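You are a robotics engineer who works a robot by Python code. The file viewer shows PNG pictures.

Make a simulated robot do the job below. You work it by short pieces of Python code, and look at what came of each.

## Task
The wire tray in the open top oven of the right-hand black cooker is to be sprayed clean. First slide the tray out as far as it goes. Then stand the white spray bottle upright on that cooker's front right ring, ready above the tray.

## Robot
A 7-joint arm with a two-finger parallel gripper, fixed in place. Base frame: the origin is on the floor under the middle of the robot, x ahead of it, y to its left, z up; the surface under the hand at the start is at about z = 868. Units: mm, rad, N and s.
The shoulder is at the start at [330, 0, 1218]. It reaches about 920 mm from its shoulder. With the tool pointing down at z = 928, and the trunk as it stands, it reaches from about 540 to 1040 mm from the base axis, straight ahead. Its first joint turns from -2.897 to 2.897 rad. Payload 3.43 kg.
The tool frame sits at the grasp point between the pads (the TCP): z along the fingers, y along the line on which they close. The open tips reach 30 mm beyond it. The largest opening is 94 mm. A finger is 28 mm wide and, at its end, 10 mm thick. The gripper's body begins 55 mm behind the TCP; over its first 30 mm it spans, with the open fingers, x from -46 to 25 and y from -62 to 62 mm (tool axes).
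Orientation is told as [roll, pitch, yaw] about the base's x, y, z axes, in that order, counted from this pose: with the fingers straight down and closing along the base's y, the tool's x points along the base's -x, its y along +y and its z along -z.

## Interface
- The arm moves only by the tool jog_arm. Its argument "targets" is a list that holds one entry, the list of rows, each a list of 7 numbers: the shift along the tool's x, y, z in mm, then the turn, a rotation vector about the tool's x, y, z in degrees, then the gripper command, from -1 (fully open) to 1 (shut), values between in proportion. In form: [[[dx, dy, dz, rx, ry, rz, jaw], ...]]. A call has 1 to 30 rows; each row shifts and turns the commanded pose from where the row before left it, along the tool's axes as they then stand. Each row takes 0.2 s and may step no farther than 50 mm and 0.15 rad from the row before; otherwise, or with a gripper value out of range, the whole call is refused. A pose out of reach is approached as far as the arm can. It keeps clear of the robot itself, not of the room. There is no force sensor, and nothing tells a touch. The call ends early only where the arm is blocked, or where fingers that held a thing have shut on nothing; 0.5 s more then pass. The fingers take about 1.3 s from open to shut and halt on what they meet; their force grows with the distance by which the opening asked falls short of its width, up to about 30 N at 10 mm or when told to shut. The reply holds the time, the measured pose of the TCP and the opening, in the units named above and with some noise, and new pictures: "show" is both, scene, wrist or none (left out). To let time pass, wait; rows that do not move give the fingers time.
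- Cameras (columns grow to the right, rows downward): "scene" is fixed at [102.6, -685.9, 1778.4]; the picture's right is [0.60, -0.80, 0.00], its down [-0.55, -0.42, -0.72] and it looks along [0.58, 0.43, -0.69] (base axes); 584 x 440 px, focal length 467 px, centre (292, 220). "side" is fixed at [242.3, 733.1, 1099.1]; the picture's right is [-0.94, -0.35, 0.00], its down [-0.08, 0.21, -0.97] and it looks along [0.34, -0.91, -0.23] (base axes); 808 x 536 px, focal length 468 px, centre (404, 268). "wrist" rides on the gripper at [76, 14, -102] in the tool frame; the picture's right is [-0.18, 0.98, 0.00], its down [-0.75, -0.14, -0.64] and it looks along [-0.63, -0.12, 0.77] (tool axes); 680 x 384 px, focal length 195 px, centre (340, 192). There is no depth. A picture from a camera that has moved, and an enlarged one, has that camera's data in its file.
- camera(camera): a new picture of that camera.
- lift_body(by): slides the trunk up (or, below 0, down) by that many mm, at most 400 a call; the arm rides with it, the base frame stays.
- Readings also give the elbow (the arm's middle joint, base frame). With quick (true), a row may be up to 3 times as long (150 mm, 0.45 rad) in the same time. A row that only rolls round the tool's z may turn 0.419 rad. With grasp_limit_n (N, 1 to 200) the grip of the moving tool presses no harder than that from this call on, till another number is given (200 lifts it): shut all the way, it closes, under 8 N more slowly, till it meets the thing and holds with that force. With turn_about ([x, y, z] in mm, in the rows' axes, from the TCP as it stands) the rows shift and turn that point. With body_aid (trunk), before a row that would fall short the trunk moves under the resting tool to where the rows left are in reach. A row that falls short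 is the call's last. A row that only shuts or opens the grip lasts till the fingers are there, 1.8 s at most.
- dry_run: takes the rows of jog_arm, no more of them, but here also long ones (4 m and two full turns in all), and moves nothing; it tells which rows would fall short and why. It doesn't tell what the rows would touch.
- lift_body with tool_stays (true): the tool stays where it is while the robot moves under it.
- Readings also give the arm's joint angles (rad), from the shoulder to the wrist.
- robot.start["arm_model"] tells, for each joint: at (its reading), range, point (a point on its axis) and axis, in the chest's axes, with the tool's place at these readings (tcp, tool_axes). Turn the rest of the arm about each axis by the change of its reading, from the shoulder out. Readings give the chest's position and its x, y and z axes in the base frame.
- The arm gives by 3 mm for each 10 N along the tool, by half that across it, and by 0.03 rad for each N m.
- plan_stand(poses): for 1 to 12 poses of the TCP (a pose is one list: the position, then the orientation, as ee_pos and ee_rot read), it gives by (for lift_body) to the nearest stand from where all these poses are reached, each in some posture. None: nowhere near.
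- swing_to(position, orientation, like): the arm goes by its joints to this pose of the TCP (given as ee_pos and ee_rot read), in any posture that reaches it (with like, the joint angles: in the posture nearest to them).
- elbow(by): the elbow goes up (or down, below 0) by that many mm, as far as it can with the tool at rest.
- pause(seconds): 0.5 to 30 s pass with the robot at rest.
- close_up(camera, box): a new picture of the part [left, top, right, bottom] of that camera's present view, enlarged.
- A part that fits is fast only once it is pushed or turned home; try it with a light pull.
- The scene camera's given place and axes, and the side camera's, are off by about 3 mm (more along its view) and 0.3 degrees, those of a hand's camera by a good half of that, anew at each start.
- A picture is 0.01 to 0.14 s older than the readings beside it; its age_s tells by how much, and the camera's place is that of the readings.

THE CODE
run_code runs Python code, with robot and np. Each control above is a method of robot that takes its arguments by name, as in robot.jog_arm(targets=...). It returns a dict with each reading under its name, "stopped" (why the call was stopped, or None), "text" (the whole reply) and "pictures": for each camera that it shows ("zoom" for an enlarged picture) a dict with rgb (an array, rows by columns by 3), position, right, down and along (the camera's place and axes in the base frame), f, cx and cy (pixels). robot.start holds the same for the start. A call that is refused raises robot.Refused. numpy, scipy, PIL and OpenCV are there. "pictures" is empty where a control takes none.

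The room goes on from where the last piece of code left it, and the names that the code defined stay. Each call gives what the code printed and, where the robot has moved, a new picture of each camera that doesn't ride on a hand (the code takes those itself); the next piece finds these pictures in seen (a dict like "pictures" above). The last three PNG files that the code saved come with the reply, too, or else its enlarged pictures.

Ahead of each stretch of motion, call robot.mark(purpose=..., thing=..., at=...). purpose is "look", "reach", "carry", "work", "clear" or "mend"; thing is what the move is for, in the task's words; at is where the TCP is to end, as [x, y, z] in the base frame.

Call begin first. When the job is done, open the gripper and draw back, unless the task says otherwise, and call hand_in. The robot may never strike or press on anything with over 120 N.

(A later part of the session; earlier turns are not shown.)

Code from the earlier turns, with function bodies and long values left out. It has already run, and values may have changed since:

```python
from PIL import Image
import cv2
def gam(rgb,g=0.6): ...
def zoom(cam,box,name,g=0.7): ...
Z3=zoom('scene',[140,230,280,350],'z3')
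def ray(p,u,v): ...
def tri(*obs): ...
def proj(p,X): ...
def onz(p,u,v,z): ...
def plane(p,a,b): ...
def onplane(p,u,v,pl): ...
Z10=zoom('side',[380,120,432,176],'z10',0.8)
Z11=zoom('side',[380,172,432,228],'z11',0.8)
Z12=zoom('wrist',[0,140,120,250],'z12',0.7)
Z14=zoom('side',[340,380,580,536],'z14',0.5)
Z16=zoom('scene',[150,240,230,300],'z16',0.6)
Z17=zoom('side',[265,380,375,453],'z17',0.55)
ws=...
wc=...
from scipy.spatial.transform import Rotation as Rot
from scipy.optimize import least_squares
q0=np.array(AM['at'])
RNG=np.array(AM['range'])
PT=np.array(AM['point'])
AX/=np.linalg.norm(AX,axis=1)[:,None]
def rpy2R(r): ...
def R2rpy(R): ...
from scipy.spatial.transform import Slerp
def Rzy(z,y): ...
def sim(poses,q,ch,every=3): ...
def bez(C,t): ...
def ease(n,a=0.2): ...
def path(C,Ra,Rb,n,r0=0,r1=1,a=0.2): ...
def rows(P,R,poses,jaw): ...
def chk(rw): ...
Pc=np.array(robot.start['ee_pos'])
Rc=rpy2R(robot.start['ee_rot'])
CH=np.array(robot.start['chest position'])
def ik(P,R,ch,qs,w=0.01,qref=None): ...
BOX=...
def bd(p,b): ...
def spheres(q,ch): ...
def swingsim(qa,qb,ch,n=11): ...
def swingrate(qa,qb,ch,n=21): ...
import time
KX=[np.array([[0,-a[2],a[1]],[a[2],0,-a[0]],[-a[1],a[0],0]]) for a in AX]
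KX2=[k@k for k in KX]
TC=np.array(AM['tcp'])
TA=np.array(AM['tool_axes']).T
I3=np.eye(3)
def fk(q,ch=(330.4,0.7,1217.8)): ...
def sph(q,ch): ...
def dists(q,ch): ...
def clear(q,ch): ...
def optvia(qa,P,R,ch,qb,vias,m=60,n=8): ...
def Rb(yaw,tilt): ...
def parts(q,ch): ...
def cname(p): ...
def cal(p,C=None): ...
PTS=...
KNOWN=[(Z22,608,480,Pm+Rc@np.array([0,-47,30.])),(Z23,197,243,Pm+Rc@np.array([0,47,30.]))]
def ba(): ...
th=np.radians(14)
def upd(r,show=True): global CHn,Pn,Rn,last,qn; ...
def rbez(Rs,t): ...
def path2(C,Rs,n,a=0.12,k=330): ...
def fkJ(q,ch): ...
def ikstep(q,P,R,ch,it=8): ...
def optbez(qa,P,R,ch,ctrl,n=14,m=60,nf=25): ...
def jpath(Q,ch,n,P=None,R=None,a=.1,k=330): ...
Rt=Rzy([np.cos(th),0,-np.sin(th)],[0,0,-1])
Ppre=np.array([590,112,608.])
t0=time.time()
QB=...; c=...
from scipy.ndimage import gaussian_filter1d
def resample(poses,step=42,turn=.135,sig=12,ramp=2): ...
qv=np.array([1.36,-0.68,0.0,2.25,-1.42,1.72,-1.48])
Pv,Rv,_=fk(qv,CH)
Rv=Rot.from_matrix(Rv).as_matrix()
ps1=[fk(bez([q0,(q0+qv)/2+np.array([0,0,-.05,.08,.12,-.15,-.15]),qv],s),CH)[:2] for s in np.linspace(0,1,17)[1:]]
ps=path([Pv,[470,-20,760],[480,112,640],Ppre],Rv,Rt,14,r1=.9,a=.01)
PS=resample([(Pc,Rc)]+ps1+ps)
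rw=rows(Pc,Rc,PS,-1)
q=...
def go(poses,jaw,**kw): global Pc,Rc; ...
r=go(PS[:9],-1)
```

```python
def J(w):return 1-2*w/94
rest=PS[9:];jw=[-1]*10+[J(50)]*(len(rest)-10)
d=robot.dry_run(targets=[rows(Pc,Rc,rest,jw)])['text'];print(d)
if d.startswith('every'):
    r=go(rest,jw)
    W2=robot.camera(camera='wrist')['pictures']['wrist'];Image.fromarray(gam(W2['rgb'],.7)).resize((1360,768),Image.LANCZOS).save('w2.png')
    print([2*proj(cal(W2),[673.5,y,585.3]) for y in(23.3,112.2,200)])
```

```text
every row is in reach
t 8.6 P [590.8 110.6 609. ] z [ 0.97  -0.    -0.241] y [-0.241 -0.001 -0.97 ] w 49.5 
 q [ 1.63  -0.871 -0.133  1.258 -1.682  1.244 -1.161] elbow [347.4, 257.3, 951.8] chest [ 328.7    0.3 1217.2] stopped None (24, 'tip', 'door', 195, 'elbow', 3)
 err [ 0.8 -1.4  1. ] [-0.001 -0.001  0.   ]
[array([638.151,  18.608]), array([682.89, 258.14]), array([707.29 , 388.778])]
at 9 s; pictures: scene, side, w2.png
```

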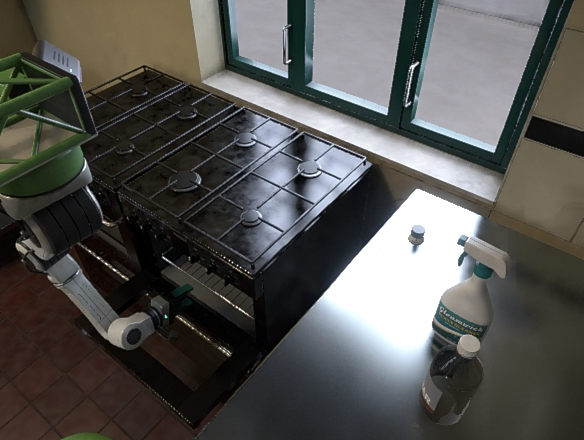

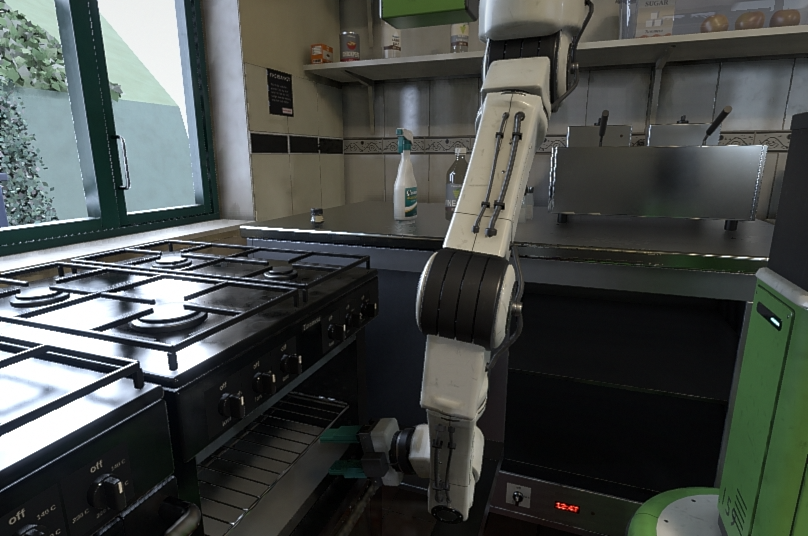

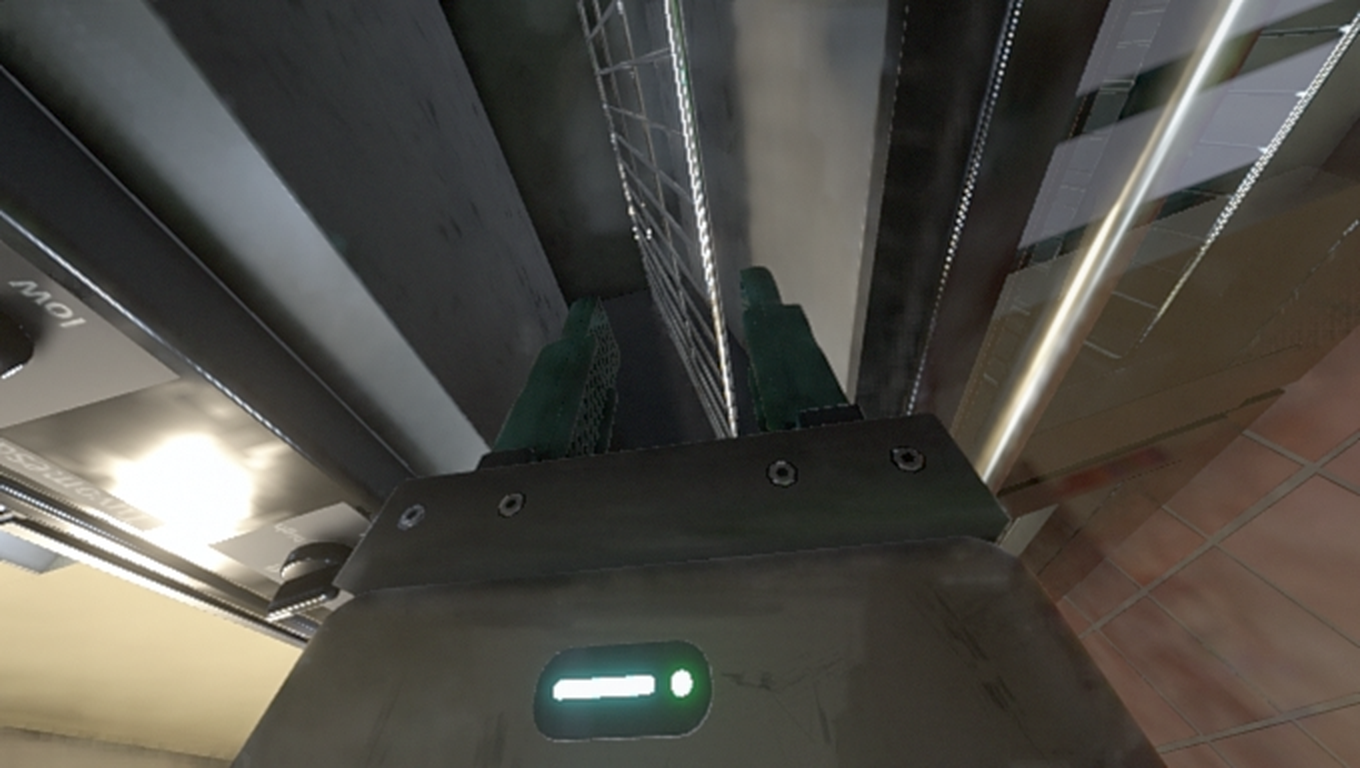

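```python
pw=plane(cal(W2),(672/2,0),(732/2,430/2))
for a in (wc[0],wc[6],wc[9],ws[2],ws[6],ws[12]):print(onplane(cal(a[0]),a[1],a[2],pw))
Z24=zoom('wrist',[260,90,440,225],'z24',0.6)
Z25=zoom('side',[280,400,410,490],'z25',0.5)
Z26=zoom('scene',[140,265,220,335],'z26',0.5)
P2,R2=Pn.copy(),Rn.copy()
for Z in(Z24,Z25,Z26):print([proj(cal(Z),Pn+Rn@np.array([0,s*24.8,30])).round(1) for s in(-1,1)])
```

```text
[682.3 299.8 571.2]
[682.4 122.9 570.4]
[682.3  32.8 570.1]
[682.4 -24.9 569.8]
[684.7  93.9 569.7]
[684.2 274.9 570.6]
z24 (384, 680, 3) 554.4 311.6 290.1
z25 (536, 808, 3) 2785.5 755.4 -786.1
z26 (440, 584, 3) 2933.1 996.0 -282.9
[array([217.2, 203.8]), array([395.7, 174.3])]
[array([278.9, 229.8]), array([321.8, 384.2])]
[array([359.4, 136.1]), array([356.7, 210.6])]
at 9 s; pictures: z24.png, z25.png, z26.png
```

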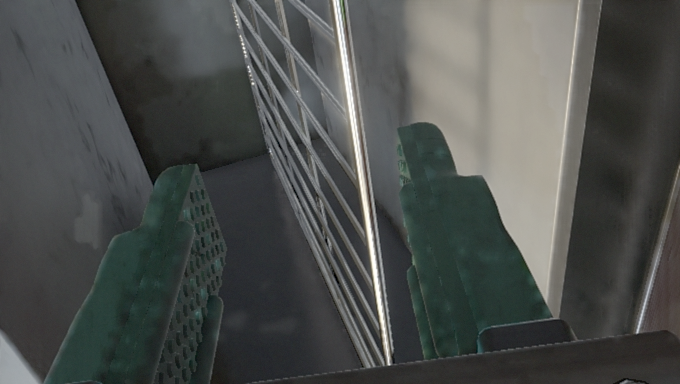

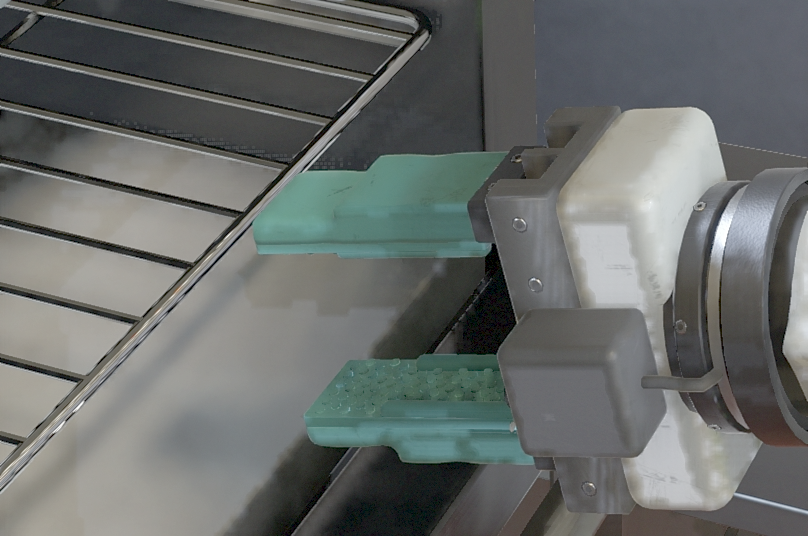

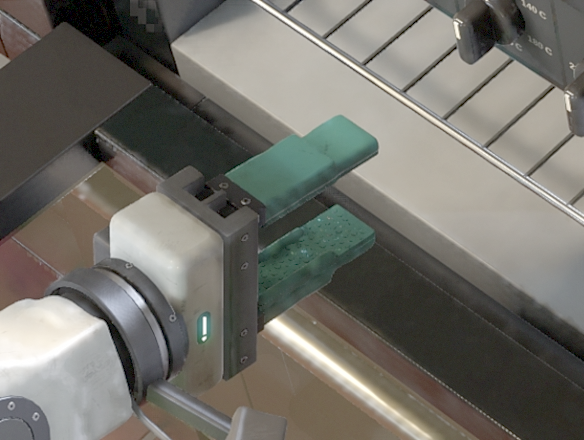

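```python
for k in range(0,10,3):PTS.pop('w%d'%k)
for k in (1,4,7,9):PTS['w%d'%k]=[wc[k],ws[13-k]]
Pm=(P2+Pc)/2
KNOWN+=[(Z25,324,388,Pm+R2@np.array([0,24.8,30])),(Z26,356,218,Pm+R2@np.array([0,24.8,30]))]
CAL,XP,c=ba();print(c,CAL[:,:3],np.degrees(CAL[:,3:]))
for n in XP:print(n,XP[n].round(1))
pw=plane(cal(Z24),(338,0),(388,360))
for a in (wc[0],wc[6],wc[9],ws[2],ws[6],ws[12],(Z16,86,118),(Z17,622,172)):print(onplane(cal(a[0]),a[1],a[2],pw))
pw=plane(cal(Z24),(581,0),(549,310));print('floor edge',onplane(cal(Z16),80,236,pw),onplane(cal(Z17),686,407,pw))
pw=plane(cal(W2),(1016/2,0),(911/2,410/2));print('door window edge',onplane(cal(Z3),386,436,pw),onplane(cal(Z14),154,211,pw))
pw=plane(cal(W2),(580/2,0),(650/2,290/2));n,c=pw;print('tray back x',(c-n[1]*0-n[2]*570)/n[0])
```

```text
9.59610914784885 [[-1.338 -0.777  2.772]
 [-2.553  0.449 -0.623]
 [ 1.377  1.106  1.015]] [[ 0.072 -0.306 -0.152]
 [-0.162 -0.127  0.105]
 [-0.119  0.114  0.026]]
pf [756.3 -18.5 897.7]
pb [813.3 -17.9 897.8]
pr [785.  -47.5 897.7]
pl [785.1  10.3 897.7]
cap [785.  -18.7 885.3]
gFR [ 651.9 -140.4  895.9]
gFL [651.6 101.6 895.3]
gBR [1196.9 -141.6  896.4]
nozzle [ 748.  -569.8 1168.6]
vin [ 588.5 -665.2 1124.4]
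d1 [ 355.5 -157.   512.8]
d2 [424.1 -87.6 512.8]
d3 [636.5 -88.9 505.4]
d4 [596.5 -88.6 507.9]
w1 [685.2 274.5 570. ]
w4 [684.6 185.4 570.6]
w7 [684.3  95.5 571.2]
w9 [683.4  34.9 571.1]
[686.2 304.9 568.5]
[685.6 127.2 568.3]
[685.2  36.8 568.2]
[684.8 -27.4 568.1]
[687.   91.5 567.8]
[686.5 273.1 568.4]
[686.8 330.2 568.4]
[ 687.7 -103.6  567.2]
floor edge [675.4 347.1 480. ] [ 668.2 -103.2  492.1]
door window edge [598.4 -87.2 505.3] [594.8 -86.7 509. ]
tray back x 1097.8714375392124
at 9 s; pictures: none, as the robot has not moved
```

```python
ROD=np.array([685,110.5,569.2]);Pg=ROD-12*Rt[:,2]
robot.mark(purpose='reach',thing='wire tray',at=Pg.tolist())
ps=path([Pc,Pg-40*Rt[:,2],Pg],Rt,Rt,6,a=.3)
r=go(ps+[(Pg,Rt)],[J(32)]*6+[1])
Z27=zoom('wrist',[260,120,440,225],'z27',0.6)
Z28=zoom('side',[250,410,400,510],'z28',0.5)
```

```text
t 11.0 P [672.1 109.1 572.8] z [ 0.975  0.004 -0.223] y [-0.223 -0.001 -0.975] w 10.2 
 q [ 1.82  -0.75  -0.325  0.976 -1.698  1.143 -1.292] elbow [397.2, 216.9, 922.7] chest [ 328.7    0.2 1217.7] stopped None (0, 'tip', 'door', 191, 'elbow', 3)
 err [-1.3 -1.4  0.7] [ 0.    -0.02   0.004]
z27 (384, 680, 3) 712.8 303.4 263.3
z28 (536, 808, 3) 2507.0 827.4 -761.1
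at 11 s; pictures: scene, side, z27.png, z28.png
```

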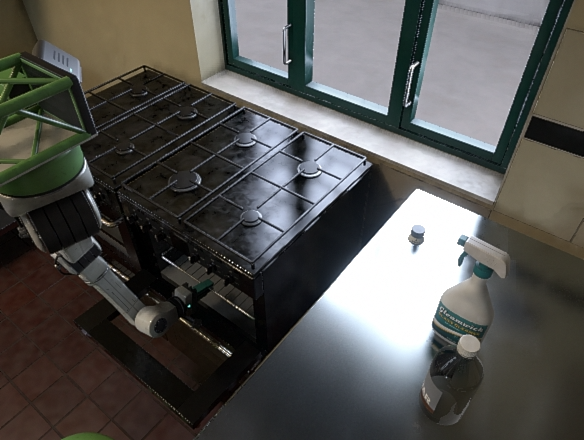

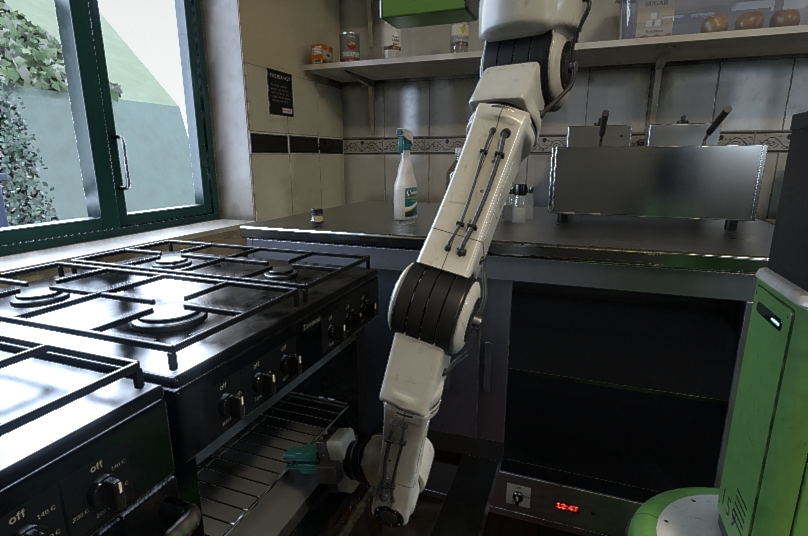

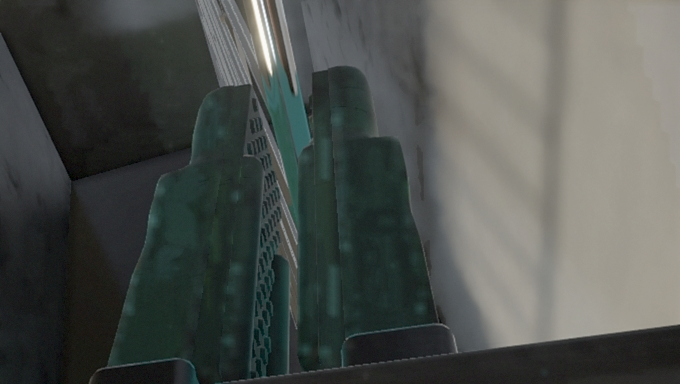

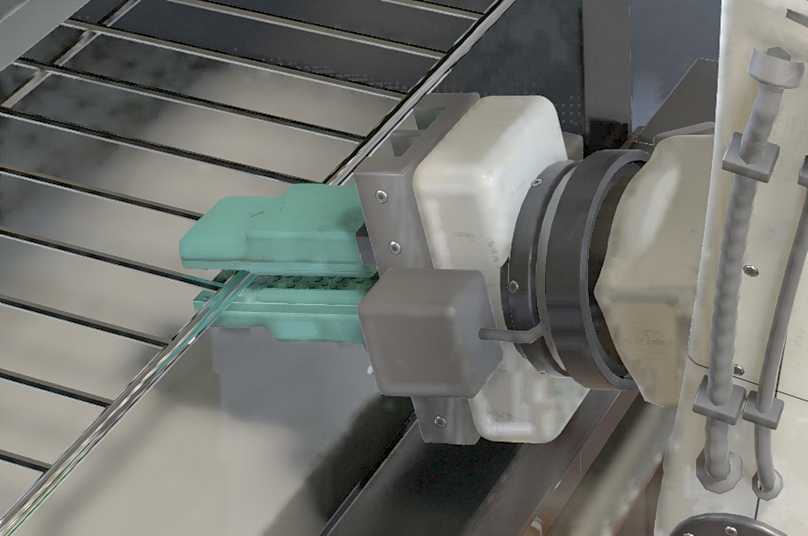

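```python
def line(Pa,Pb,R,n,a=.25):return [(np.array(Pa)+(np.array(Pb,float)-Pa)*s,R) for s in ease(n,a)]
robot.mark(purpose='work',thing='wire tray',at=[420,110.5,572])
r=go(line(Pc,Pc+[-160,0,0],Rt,12),1)
def wr(name,g=.7):
    W=robot.camera(camera='wrist')['pictures']['wrist'];Image.fromarray(gam(W['rgb'],g)).resize((1360,768),Image.LANCZOS).save(name+'.png');return W
W3=wr('w3')
Z29=zoom('side',[190,370,470,536],'z29',0.5)
Z30=zoom('scene',[90,230,290,380],'z30',0.5)
```

```text
t 13.8 P [514.9 109.1 573.2] z [ 0.976  0.001 -0.22 ] y [-0.22  -0.001 -0.976] w 10.1 
 q [ 1.506 -0.773  0.03   1.072 -1.592  1.367 -1.265] elbow [316.1, 235.2, 925.2] chest [ 328.7    0.2 1217.2] stopped None (-11, 'tip', 'door', 179, 'fore', 4)
 err [ 1.5 -1.4  1.1] [-0.001 -0.023  0.001]
z29 (536, 808, 3) 1349.7 617.5 -237.4
z30 (440, 584, 3) 1362.6 589.8 -28.2
at 14 s; pictures: scene, side, w3.png, z29.png, z30.png
```

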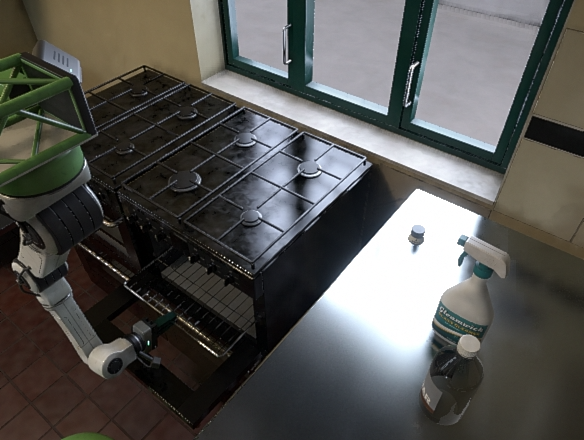

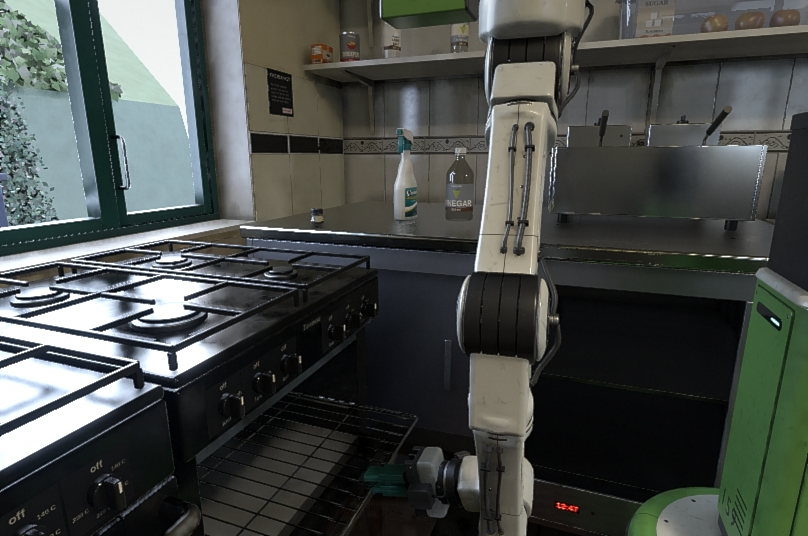

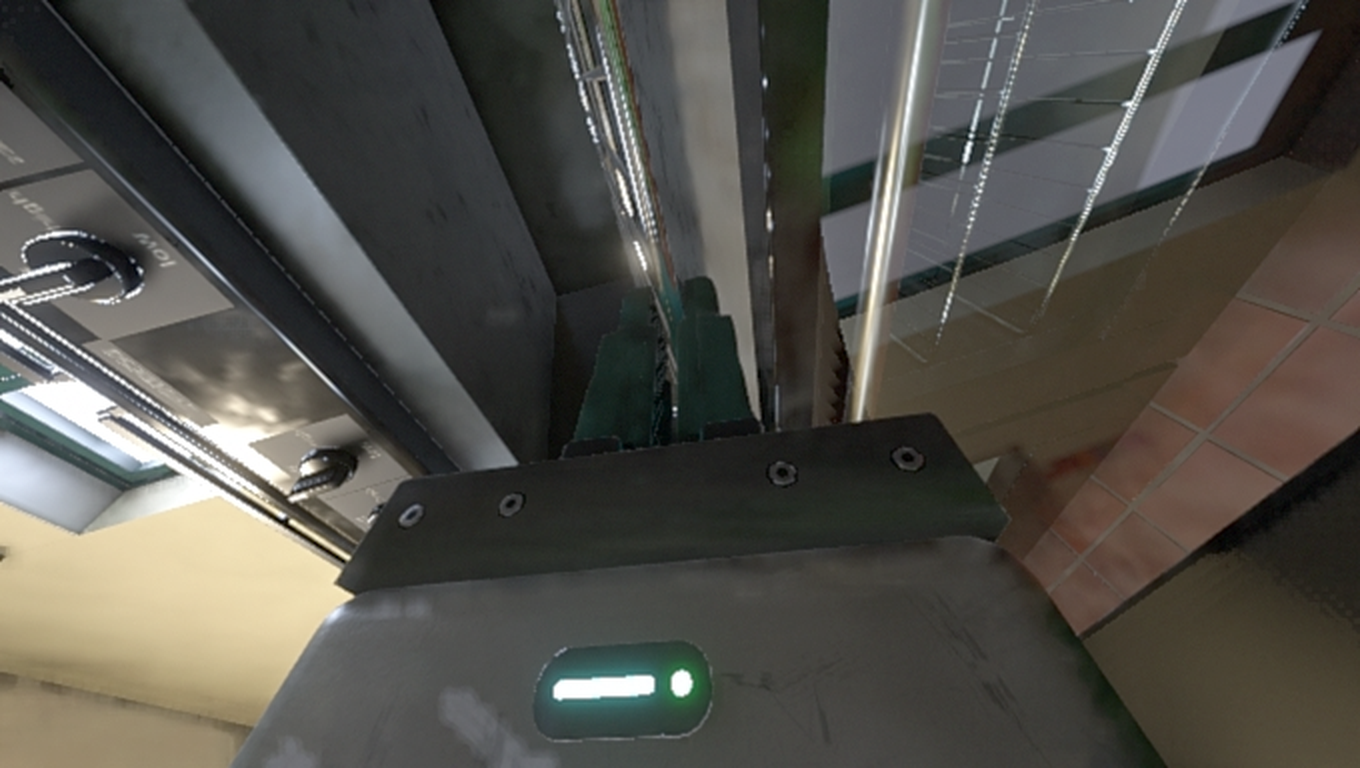

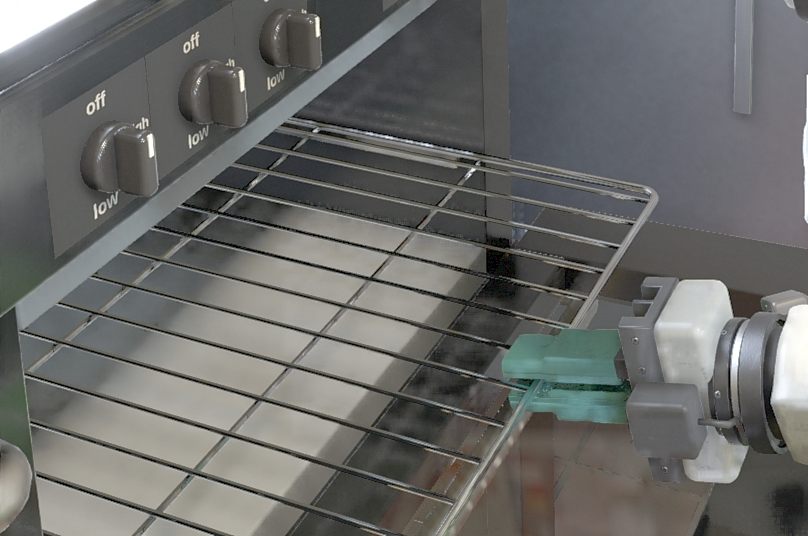

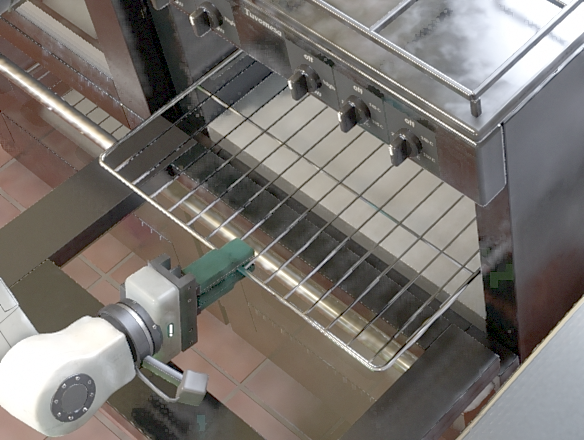

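```python
print(onz(cal(Z29),657,192,569),onz(cal(Z30),101,160,569),onz(cal(Z29),478,163,567),onz(cal(Z29),319,129,567))
for k in range(8):
    r=go([(Pc+[-10,0,0],Rt),(Pc+[-20,0,0],Rt)],1)
    if r['stopped'] or Pn[0]-Pc[0]>4 or abs(r['width']-10.1)>0.7:break
Z31=zoom('side',[190,370,500,536],'z31',0.5)
Z32=zoom('scene',[70,230,290,400],'z32',0.5)
```

```text
[ 527.5 -101.1  569. ] [529.4 331.4 569. ] [669.2 -95.8 567. ] [811.3 -98.9 567. ]
t 14.5 P [493.6 108.4 573.3] z [ 0.976  0.    -0.218] y [-0.218 -0.    -0.976] w 10.2 
 q [ 1.484 -0.768  0.082  1.058 -1.593  1.407 -1.274] elbow [308.3, 228.7, 925.8] chest [ 330.6    1.4 1217.7] stopped None (-12, 'tip', 'door', 173, 'fore', 4)
 err [ 0.2 -2.1  1.2] [ 0.    -0.025  0.   ]
t 15.3 P [474.5 110.1 573.6] z [ 0.976  0.    -0.218] y [-0.218 -0.    -0.976] w 10.2 
 q [ 1.442 -0.768  0.122  1.051 -1.571  1.429 -1.279] elbow [296.0, 227.3, 925.4] chest [ 330.6    1.4 1217.5] stopped None (-12, 'tip', 'door', 169, 'fore', 4)
 err [ 1.1 -0.4  1.5] [ 0.    -0.025  0.   ]
t 16.1 P [453.7 109.5 572.7] z [ 0.976  0.    -0.217] y [-0.217 -0.    -0.976] w 10.2 
 q [ 1.419 -0.766  0.176  1.038 -1.576  1.471 -1.286] elbow [290.6, 228.7, 926.8] chest [ 330.4    1.4 1217.2] stopped None (-12, 'tip', 'door', 166, 'fore', 4)
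 err [ 0.3 -1.   0.6] [ 0.    -0.026  0.   ]
t 16.9 P [435.1 109.  573.1] z [ 0.976  0.    -0.217] y [-0.217 -0.    -0.976] w 10.2 
 q [ 1.374 -0.764  0.216  1.021 -1.553  1.494 -1.295] elbow [276.6, 223.0, 923.7] chest [ 330.5    1.  1217.4] stopped None (-12, 'tip', 'door', 163, 'hand', 2)
 err [ 1.7 -1.5  1. ] [ 0.    -0.026  0.   ]
t 17.8 P [421.7 109.4 573.9] z [ 0.977  0.004 -0.212] y [-0.212  0.    -0.977] w 9.7 
 q [ 1.339 -0.759  0.243  1.002 -1.534  1.513 -1.304] elbow [270.6, 223.3, 923.2] chest [ 329.8    0.5 1218. ] stopped None (-11, 'tip', 'door', 148, 'hand', 2)
 err [ 8.3 -1.1  1.8] [ 0.001 -0.031  0.004]
z31 (536, 808, 3) 1219.1 557.8 -162.5
z32 (440, 584, 3) 1207.8 581.9 -25.9
at 18 s; pictures: scene, side, z31.png, z32.png
```

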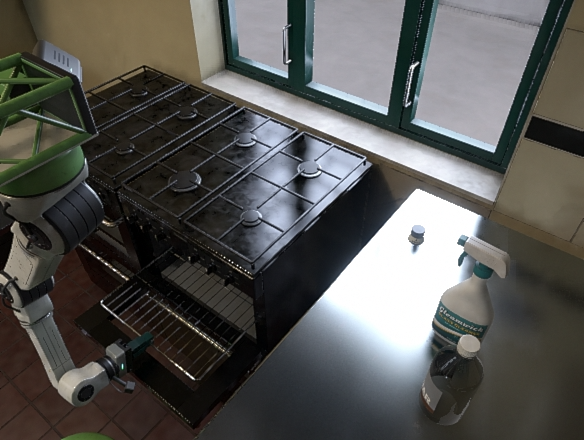

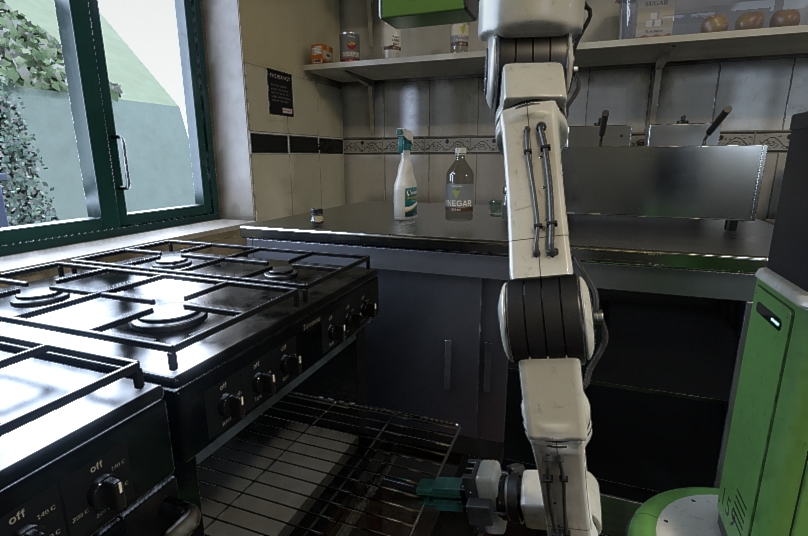

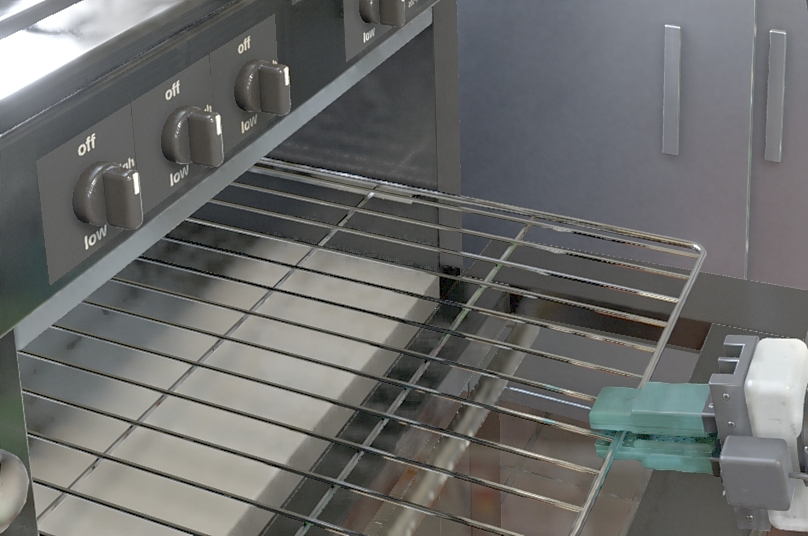

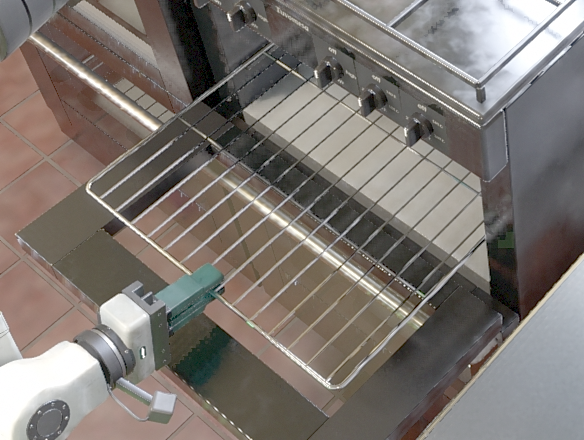

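```python
print(onz(cal(Z31),705,247,569),onz(cal(Z32),87,187,569),onz(cal(Z31),534,219,567),onz(cal(Z31),381,186,567))
Z33=zoom('wrist',[260,120,440,225],'z33',0.6)
Z34=zoom('scene',[440,225,520,295],'z34',0.6)
Z35=zoom('scene',[420,270,510,350],'z35',0.55)
```

```text
[ 435.9 -101.7  569. ] [438.5 333.7 569. ] [577.1 -96.5 567. ] [ 719.7 -100.2  567. ]
z33 (384, 680, 3) 712.8 303.4 263.3
z34 (440, 584, 3) 2933.1 -889.7 -31.4
z35 (440, 584, 3) 2566.5 -659.5 -275.0
at 18 s; pictures: z33.png, z34.png, z35.png
```

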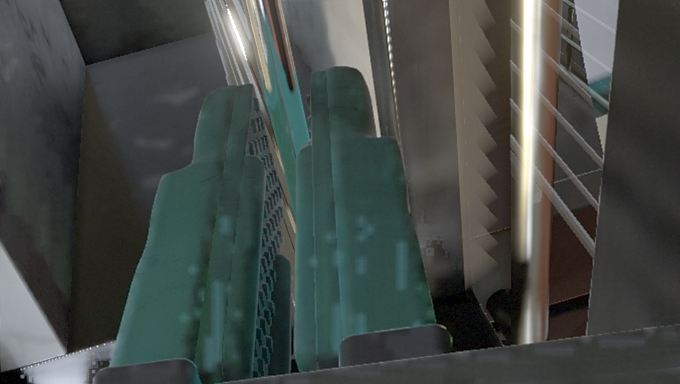

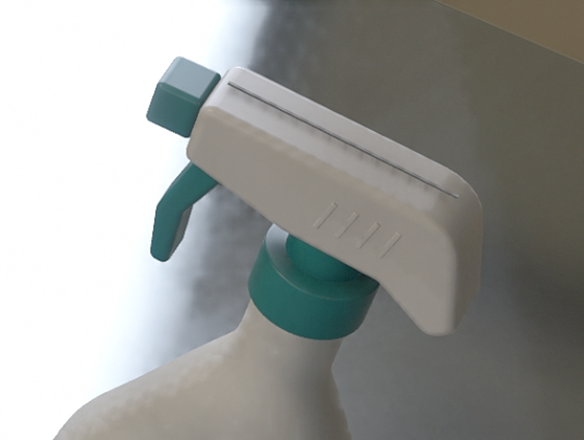

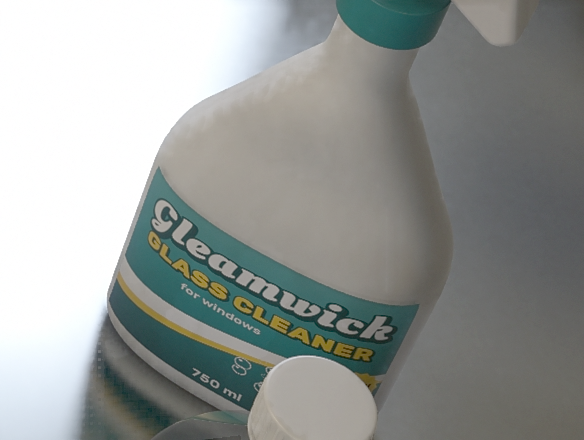

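```python
r=go([(Pc+[-7,0,0],Rt)],1)
Z36=zoom('side',[190,370,500,536],'z36',0.5)
def shift(A,B,box):
    l,t,r_,b=box;a=cv2.cvtColor(A['rgb'],cv2.COLOR_RGB2GRAY).astype(np.float32);bb=cv2.cvtColor(B['rgb'],cv2.COLOR_RGB2GRAY).astype(np.float32)
    m=cv2.matchTemplate(bb[t-20:b+20,l-20:r_+20],a[t:b,l:r_],cv2.TM_CCOEFF_NORMED);_,s,_,p=cv2.minMaxLoc(m);return p[0]-20,p[1]-20,round(s,2)
print('tray corner shift px',shift(Z31,Z36,(670,230,715,280)))
```

```text
t 18.5 P [413.4 110.4 575.1] z [ 0.977  0.008 -0.214] y [-0.214 -0.001 -0.977] w 8.0 
 q [ 1.34  -0.757  0.272  0.998 -1.557  1.538 -1.306] elbow [269.0, 217.9, 925.0] chest [ 329.4    0.7 1218.5] stopped None (-10, 'tip', 'door', 140, 'hand', 2)
 err [ 7.  -0.1  3. ] [ 0.001 -0.029  0.008]
z36 (536, 808, 3) 1219.1 557.8 -162.5
tray corner shift px (0, 0, 1.0)
at 19 s; pictures: scene, side, z36.png
```

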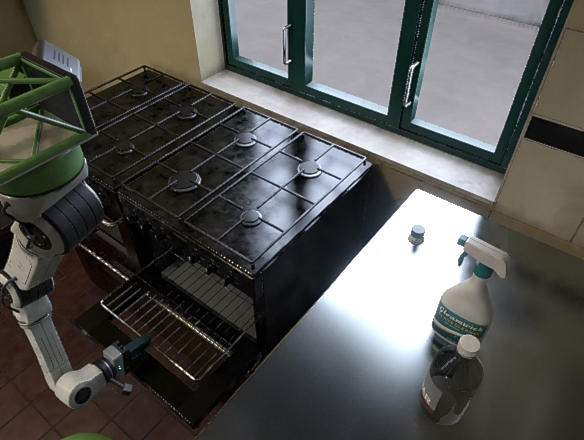

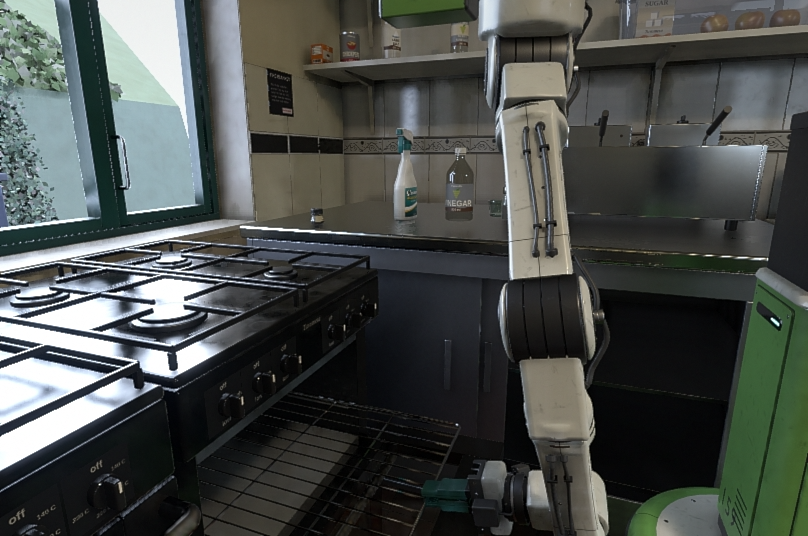

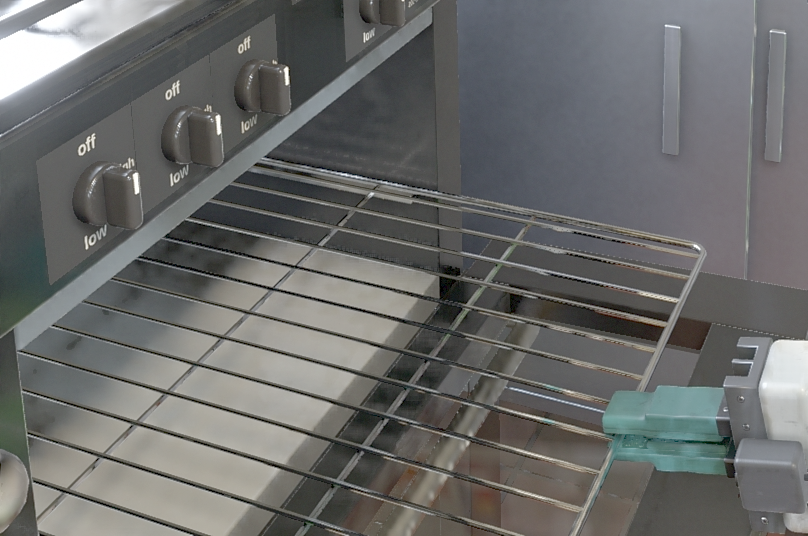

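```python
c35,c11,c12,c10,c34=[cal(z) for z in(Z35,Z11,Z12,Z10,Z34)]
print('label TL',tri((c35,160,166),(c11,392,153),(c12,132,212)))
print('label BL',tri((c35,108,302),(c11,393,433),(c12,268,133)))
print('head line front',tri((c34,230,84),(c10,353,75)))
a=onz(c34,230,84,1180);b=onz(c34,457,196,1180);print(a,b,np.degrees(np.arctan2(*(b-a)[1::-1])))
print('neck',tri((c35,372,55),(c10,400,360)))
def sup(par,z,k=0,n=180):
    cx,cy,yaw,a,b,e=par[:6];t=np.linspace(0,2*np.pi,n);u=(a-k)*np.sign(np.cos(t))*np.abs(np.cos(t))**(2/e);v=(b-k)*np.sign(np.sin(t))*np.abs(np.sin(t))**(2/e)
    return np.c_[cx+u*np.cos(yaw)-v*np.sin(yaw),cy+u*np.sin(yaw)+v*np.cos(yaw),np.full(n,z)]
def projn(p,X):
    d=X-p['position'];z=d@p['along'];return np.c_[p['cx']+p['f']*(d@p['right'])/z,p['cy']+p['f']*(d@p['down'])/z]
sil=[(c35,108,296),(c35,128,239),(c35,150,177),(c35,384,402),(c35,420,335),(c35,441,293),(c11,290,430),(c11,289,300),(c11,288,170),(c11,509,420),(c11,510,300),(c11,509,160),(c12,306,179),(c12,210,243)]
bot=[(c35,112,327),(c35,130,350),(c35,160,373),(c35,200,397),(c11,340,467),(c11,400,468),(c11,450,463),(c11,485,453),(c12,240,118),(c12,280,125),(c12,310,144)]
LB=tri((c35,108,302),(c11,393,433),(c12,268,133))[0]
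def f(par):
    r=[];S=sup(par,0,n=720)
    for p,u,v in sil:
        o,d=ray(p,u,v);n=np.array([-d[1],d[0],0]);n/=np.linalg.norm(n);s=(S-o)@n;r.append(s.max() if abs(s.max())<abs(s.min()) else s.min())
    for p,u,v in bot+[(None,0,0)]:
        if p is None:X=LB;k=0
        else:o,d=ray(p,u,v);X=o+d*(par[6]-o[2])/d[2];k=3
        x=X[:2]-par[:2];uu=x@[np.cos(par[2]),np.sin(par[2])];vv=x@[-np.sin(par[2]),np.cos(par[2])]
        g=(abs(uu/(par[3]-k))**par[5]+abs(vv/(par[4]-k))**par[5])**(1/par[5]);r.append((1-1/g)*np.linalg.norm(x)*(abs(d[2]) if p is not None else .5))
    return r
s=least_squares(f,[745,-627,np.radians(-94),52,29,2.6,906],diff_step=1e-4,x_scale=[1,1,.02,1,1,.1,1]);BP=s.x;print(BP,np.degrees(BP[2]),np.round(s.fun,1))
for nm,p in(('a',c35),('b',c11),('c',c12)):
    im=gam(p['rgb'],.6).copy()
    for z,k in((BP[6],3),(BP[6]+50,0),(BP[6]+100,0)):cv2.polylines(im,[projn(p,sup(BP,z,k)).round().astype(np.int32)],True,(255,0,0),1)
    Image.fromarray(im).save('fit'+nm+'.png')
```

```text
label TL (array([ 734.6, -579. , 1010.7]), array([1.3, 1.5, 2.7]))
label BL (array([ 733.8, -578.6,  924.1]), array([2. , 1.3, 3.2]))
head line front (array([ 748.5, -586.4, 1181.6]), array([0.2, 0.2]))
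[ 750.6 -586.  1180. ] [ 747.2 -651.4 1180. ] -92.9760004918944
neck (array([ 748.4, -627.7, 1097.1]), array([0.3, 0.3]))
[ 749.385 -627.431   -1.542   52.347   31.122    2.589  912.887] -88.34005414091422 [-0.1 -0.4 -0.5 -0.2  0.2 -0.1  1.6  1.5  1.5  0.3  0.5 -0.1 -1.8 -2.7  1.5  0.7 -0.3 -0.5  1.1  1.3  1.2  0.7 -2.5 -2.6 -1.4 -0.2]
at 19 s; pictures: fita.png, fitb.png, fitc.png
```

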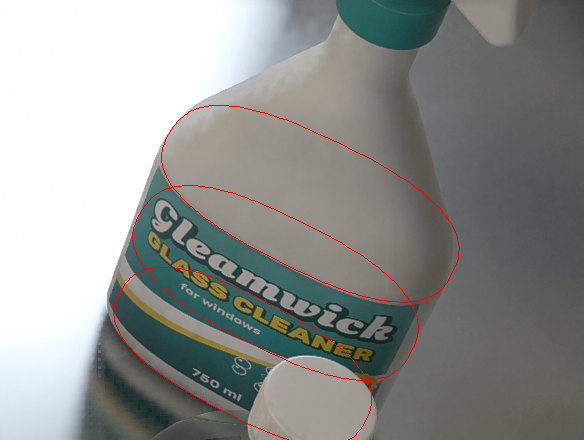

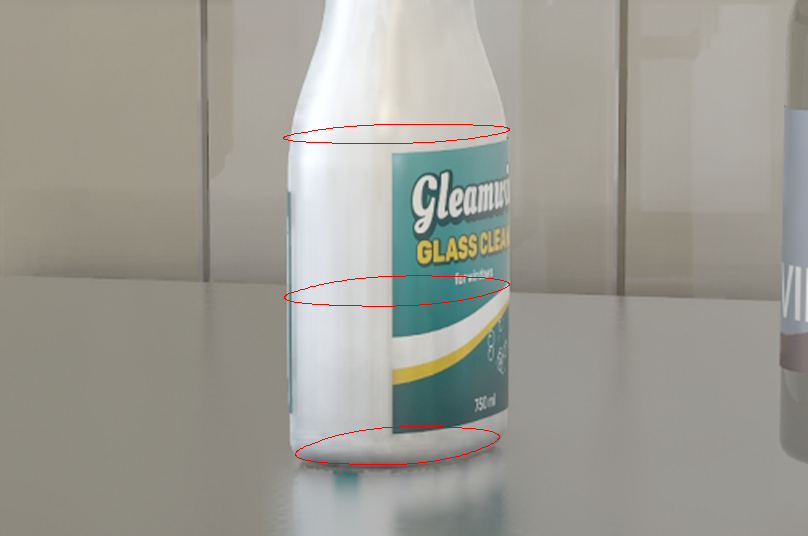

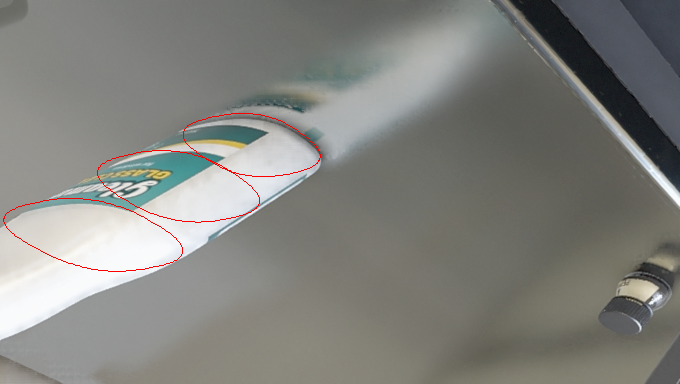

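```python
BOX['tray']=([430,-108,563],[700,338,575]);BOX['spray']=([715,-685,900],[782,-568,1185]);BOX['vinegar']=([548,-706,900],[629,-624,1128])
BOX['cooker top']=([632,-160,755],[1230,1000,899]);BOX['counter']=([-400,-1100,0],[1150,-338,912])
Pr=Pc+np.array([-32,0,8]);qr=ikstep(qn,Pr,Rt,CHn);print(qr)
ch=np.array([330.4,.7,1308.])
TILT=16;YAW=-91.5;Rg=Rb(YAW,TILT);BC=np.array([748.5,-627.5,1000.]);hz=Rb(YAW,0)[:,2]
Pg=BC-10*hz;Ppre2=Pg-125*Rg[:,2]
qe,e=ik(Ppre2,Rg,ch,np.array([1.25,.66,-1.1,1.4,-.8,-1.5,-1.6]));print(qe,e)
QB,c=optbez(qr,Ppre2,Rg,ch,[[1.4,-1,.2,2.5,-1.6,1.2,-1.6],[1.4,-.2,-.4,2.4,-1.3,-.6,-1.7],qe],nf=40);print(c)
PS=resample([fk(qr,ch)[:2]]+jpath(QB,ch,60,Ppre2,Rg,a=.01),sig=3)
q=qr
for i,(P,R) in enumerate(PS+line(Ppre2,Pg,Rg,4)):
    q=ikstep(q,P,R,ch);print(i,P.round(0),R[:,2].round(2),R[:,0].round(2),q.round(2),fk(q,ch)[2][3].round(0),clear(q,ch))
print(parts(q,ch))
```

```text
[ 1.285 -0.781  0.355  1.01  -1.543  1.566 -1.303]
[ 1.227  0.657 -1.106  1.369 -0.698 -1.484 -1.71 ] 6.95484962647406e-06
16.62861817940194
0 [377. 104. 674.] [ 0.97 -0.03 -0.24] [-0.02 -1.    0.03] [ 1.3  -0.79  0.35  1.03 -1.53  1.57 -1.31] [ 255.  227. 1022.] (48, 'tip', 'tray', 106, 'hand', 2)
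1 [383.  83. 688.] [ 0.97 -0.11 -0.23] [-0.09 -0.99  0.1 ] [ 1.36 -0.81  0.35  1.11 -1.5   1.57 -1.32] [ 268.  236. 1026.] (55, 'tip', 'tray', 113, 'hand', 2)
2 [396.  54. 712.] [ 0.96 -0.21 -0.19] [-0.17 -0.96  0.2 ] [ 1.45 -0.83  0.32  1.22 -1.45  1.56 -1.33] [ 289.  247. 1032.] (72, 'tip', 'tray', 127, 'hand', 2)
3 [413.  26. 738.] [ 0.94 -0.29 -0.16] [-0.24 -0.93  0.29] [ 1.54 -0.85  0.28  1.34 -1.42  1.54 -1.34] [ 312.  256. 1037.] (95, 'tip', 'tray', 147, 'hand', 2)
4 [432.  -0. 764.] [ 0.93 -0.35 -0.12] [-0.29 -0.88  0.37] [ 1.61 -0.87  0.22  1.45 -1.4   1.52 -1.35] [ 333.  262. 1042.] (123, 'tip', 'tray', 170, 'hand', 2)
5 [452. -26. 790.] [ 0.91 -0.4  -0.09] [-0.32 -0.84  0.44] [ 1.68 -0.89  0.16  1.55 -1.39  1.48 -1.35] [ 353.  265. 1047.] (104, 'tip', 'knobs', 193, 'hand', 2)
6 [473. -52. 816.] [ 0.9  -0.44 -0.06] [-0.35 -0.79  0.51] [ 1.74 -0.91  0.1   1.65 -1.4   1.44 -1.36] [ 372.  266. 1050.] (86, 'tip', 'knobs', 193, 'elbow', 3)
7 [492. -78. 842.] [ 0.88 -0.47 -0.03] [-0.37 -0.73  0.57] [ 1.79 -0.92  0.03  1.74 -1.41  1.39 -1.36] [ 389.  266. 1053.] (75, 'tip', 'knobs', 191, 'elbow', 3)
8 [ 510. -105.  868.] [ 0.86 -0.5  -0.01] [-0.38 -0.67  0.63] [ 1.85 -0.92 -0.04  1.82 -1.43  1.33 -1.38] [ 405.  263. 1054.] (72, 'tip', 'cooker top', 188, 'elbow', 3)
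9 [ 526. -134.  894.] [ 0.84 -0.54  0.  ] [-0.39 -0.6   0.7 ] [ 1.89 -0.92 -0.11  1.9  -1.46  1.26 -1.39] [ 421.  258. 1054.] (61, 'tip', 'cooker top', 185, 'elbow', 3)
10 [ 539. -163.  921.] [ 0.81 -0.58  0.02] [-0.4  -0.53  0.75] [ 1.94 -0.91 -0.18  1.97 -1.5   1.19 -1.4 ] [ 436.  251. 1053.] (61, 'tip', 'cooker top', 183, 'elbow', 3)
11 [ 550. -194.  947.] [ 0.78 -0.63  0.04] [-0.4  -0.44  0.8 ] [ 2.   -0.9  -0.27  2.03 -1.54  1.12 -1.42] [ 450.  241. 1050.] (72, 'tip', 'cooker top', 181, 'elbow', 3)
12 [ 559. -225.  974.] [ 0.73 -0.68  0.06] [-0.4  -0.35  0.85] [ 2.05 -0.88 -0.36  2.07 -1.58  1.04 -1.44] [ 464.  229. 1046.] (60, 'tip', 'counter', 179, 'elbow', 3)
13 [ 566. -256. 1001.] [ 0.68 -0.73  0.09] [-0.39 -0.26  0.88] [ 2.12 -0.86 -0.46  2.11 -1.62  0.95 -1.47] [ 479.  214. 1042.] (58, 'tip', 'counter', 178, 'elbow', 3)
14 [ 572. -288. 1027.] [ 0.61 -0.78  0.12] [-0.39 -0.17  0.9 ] [ 2.19 -0.84 -0.57  2.12 -1.66  0.85 -1.5 ] [ 495.  197. 1037.] (78, 'tip', 'counter', 178, 'elbow', 3)
15 [ 580. -320. 1052.] [ 0.54 -0.83  0.15] [-0.4  -0.09  0.91] [ 2.28 -0.82 -0.71  2.11 -1.7   0.74 -1.54] [ 512.  176. 1034.] (82, 'hand', 'counter', 178, 'elbow', 3)
16 [ 594. -354. 1072.] [ 0.46 -0.87  0.17] [-0.4  -0.03  0.92] [ 2.38 -0.81 -0.86  2.08 -1.74  0.62 -1.58] [ 532.  152. 1034.] (75, 'fore', 'cooker top', 179, 'elbow', 3)
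17 [ 617. -387. 1082.] [ 0.4  -0.9   0.16] [-0.4  -0.01  0.92] [ 2.5  -0.81 -1.02  2.   -1.79  0.5  -1.62] [ 554.  128. 1039.] (61, 'fore', 'cooker top', 180, 'elbow', 3)
18 [ 648. -415. 1080.] [ 0.34 -0.93  0.11] [-0.38 -0.03  0.93] [ 2.61 -0.84 -1.16  1.9  -1.85  0.38 -1.66] [ 577.  106. 1050.] (55, 'fore', 'cooker top', 183, 'elbow', 3)
19 [ 680. -439. 1069.] [ 0.3  -0.95  0.02] [-0.33 -0.08  0.94] [ 2.71 -0.89 -1.25  1.79 -1.93  0.27 -1.71] [ 600.   86. 1065.] (61, 'fore', 'cooker top', 186, 'elbow', 3)
20 [ 710. -459. 1055.] [ 0.24 -0.97 -0.08] [-0.25 -0.14  0.96] [ 2.79 -0.93 -1.34  1.66 -2.01  0.12 -1.77] [ 616.   67. 1079.] (70, 'fore', 'cooker top', 190, 'elbow', 3)
21 [ 731. -474. 1043.] [ 0.16 -0.97 -0.16] [-0.16 -0.19  0.97] [ 2.86 -0.95 -1.41  1.55 -2.07 -0.04 -1.81] [ 626.   48. 1087.] (58, 'tip', 'spray', 193, 'elbow', 3)
22 [ 744. -486. 1036.] [ 0.08 -0.97 -0.23] [-0.08 -0.23  0.97] [ 2.92 -0.97 -1.47  1.44 -2.16 -0.2  -1.83] [ 635.   30. 1095.] (47, 'tip', 'spray', 195, 'elbow', 3)
23 [ 750. -494. 1034.] [ 0.   -0.96 -0.27] [-0.03 -0.27  0.96] [ 2.97 -0.99 -1.5   1.37 -2.22 -0.32 -1.84] [ 641.   16. 1103.] (41, 'tip', 'spray', 197, 'elbow', 3)
24 [ 752. -497. 1034.] [-0.03 -0.96 -0.28] [-0.01 -0.28  0.96] [ 2.99 -1.   -1.52  1.34 -2.25 -0.35 -1.84] [ 643.   11. 1106.] (38, 'tip', 'spray', 197, 'elbow', 3)
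25 [ 751. -517. 1029.] [-0.03 -0.96 -0.28] [-0.01 -0.28  0.96] [ 3.05 -0.99 -1.55  1.28 -2.26 -0.35 -1.81] [ 641.  -10. 1103.] (19, 'tip', 'spray', 197, 'elbow', 3)
26 [ 750. -557. 1017.] [-0.03 -0.96 -0.28] [-0.01 -0.28  0.96] [ 3.19 -0.96 -1.62  1.14 -2.3  -0.36 -1.75] [ 633.  -53. 1098.] (-3, 'tip', 'spray', 193, 'elbow', 3)
27 [ 749. -597. 1006.] [-0.03 -0.96 -0.28] [-0.01 -0.28  0.96] [ 3.35 -0.95 -1.72  0.98 -2.36 -0.38 -1.65] [ 620.  -99. 1096.] (-28, 'hand', 'spray', 184, 'elbow', 3)
28 [ 749. -618. 1000.] [-0.03 -0.96 -0.28] [-0.01 -0.28  0.96] [ 3.44 -0.94 -1.78  0.88 -2.4  -0.39 -1.59] [ 611. -123. 1096.] (-48, 'hand', 'spray', 180, 'elbow', 3)
{'upper': (176, 'cooker top'), 'elbow': (117, 'cooker top'), 'fore': (27, 'counter'), 'hand': (-48, 'spray'), 'cam': (-2, 'spray'), 'tip': (-2, 'spray')}
at 19 s; pictures: none, as the robot has not moved
```

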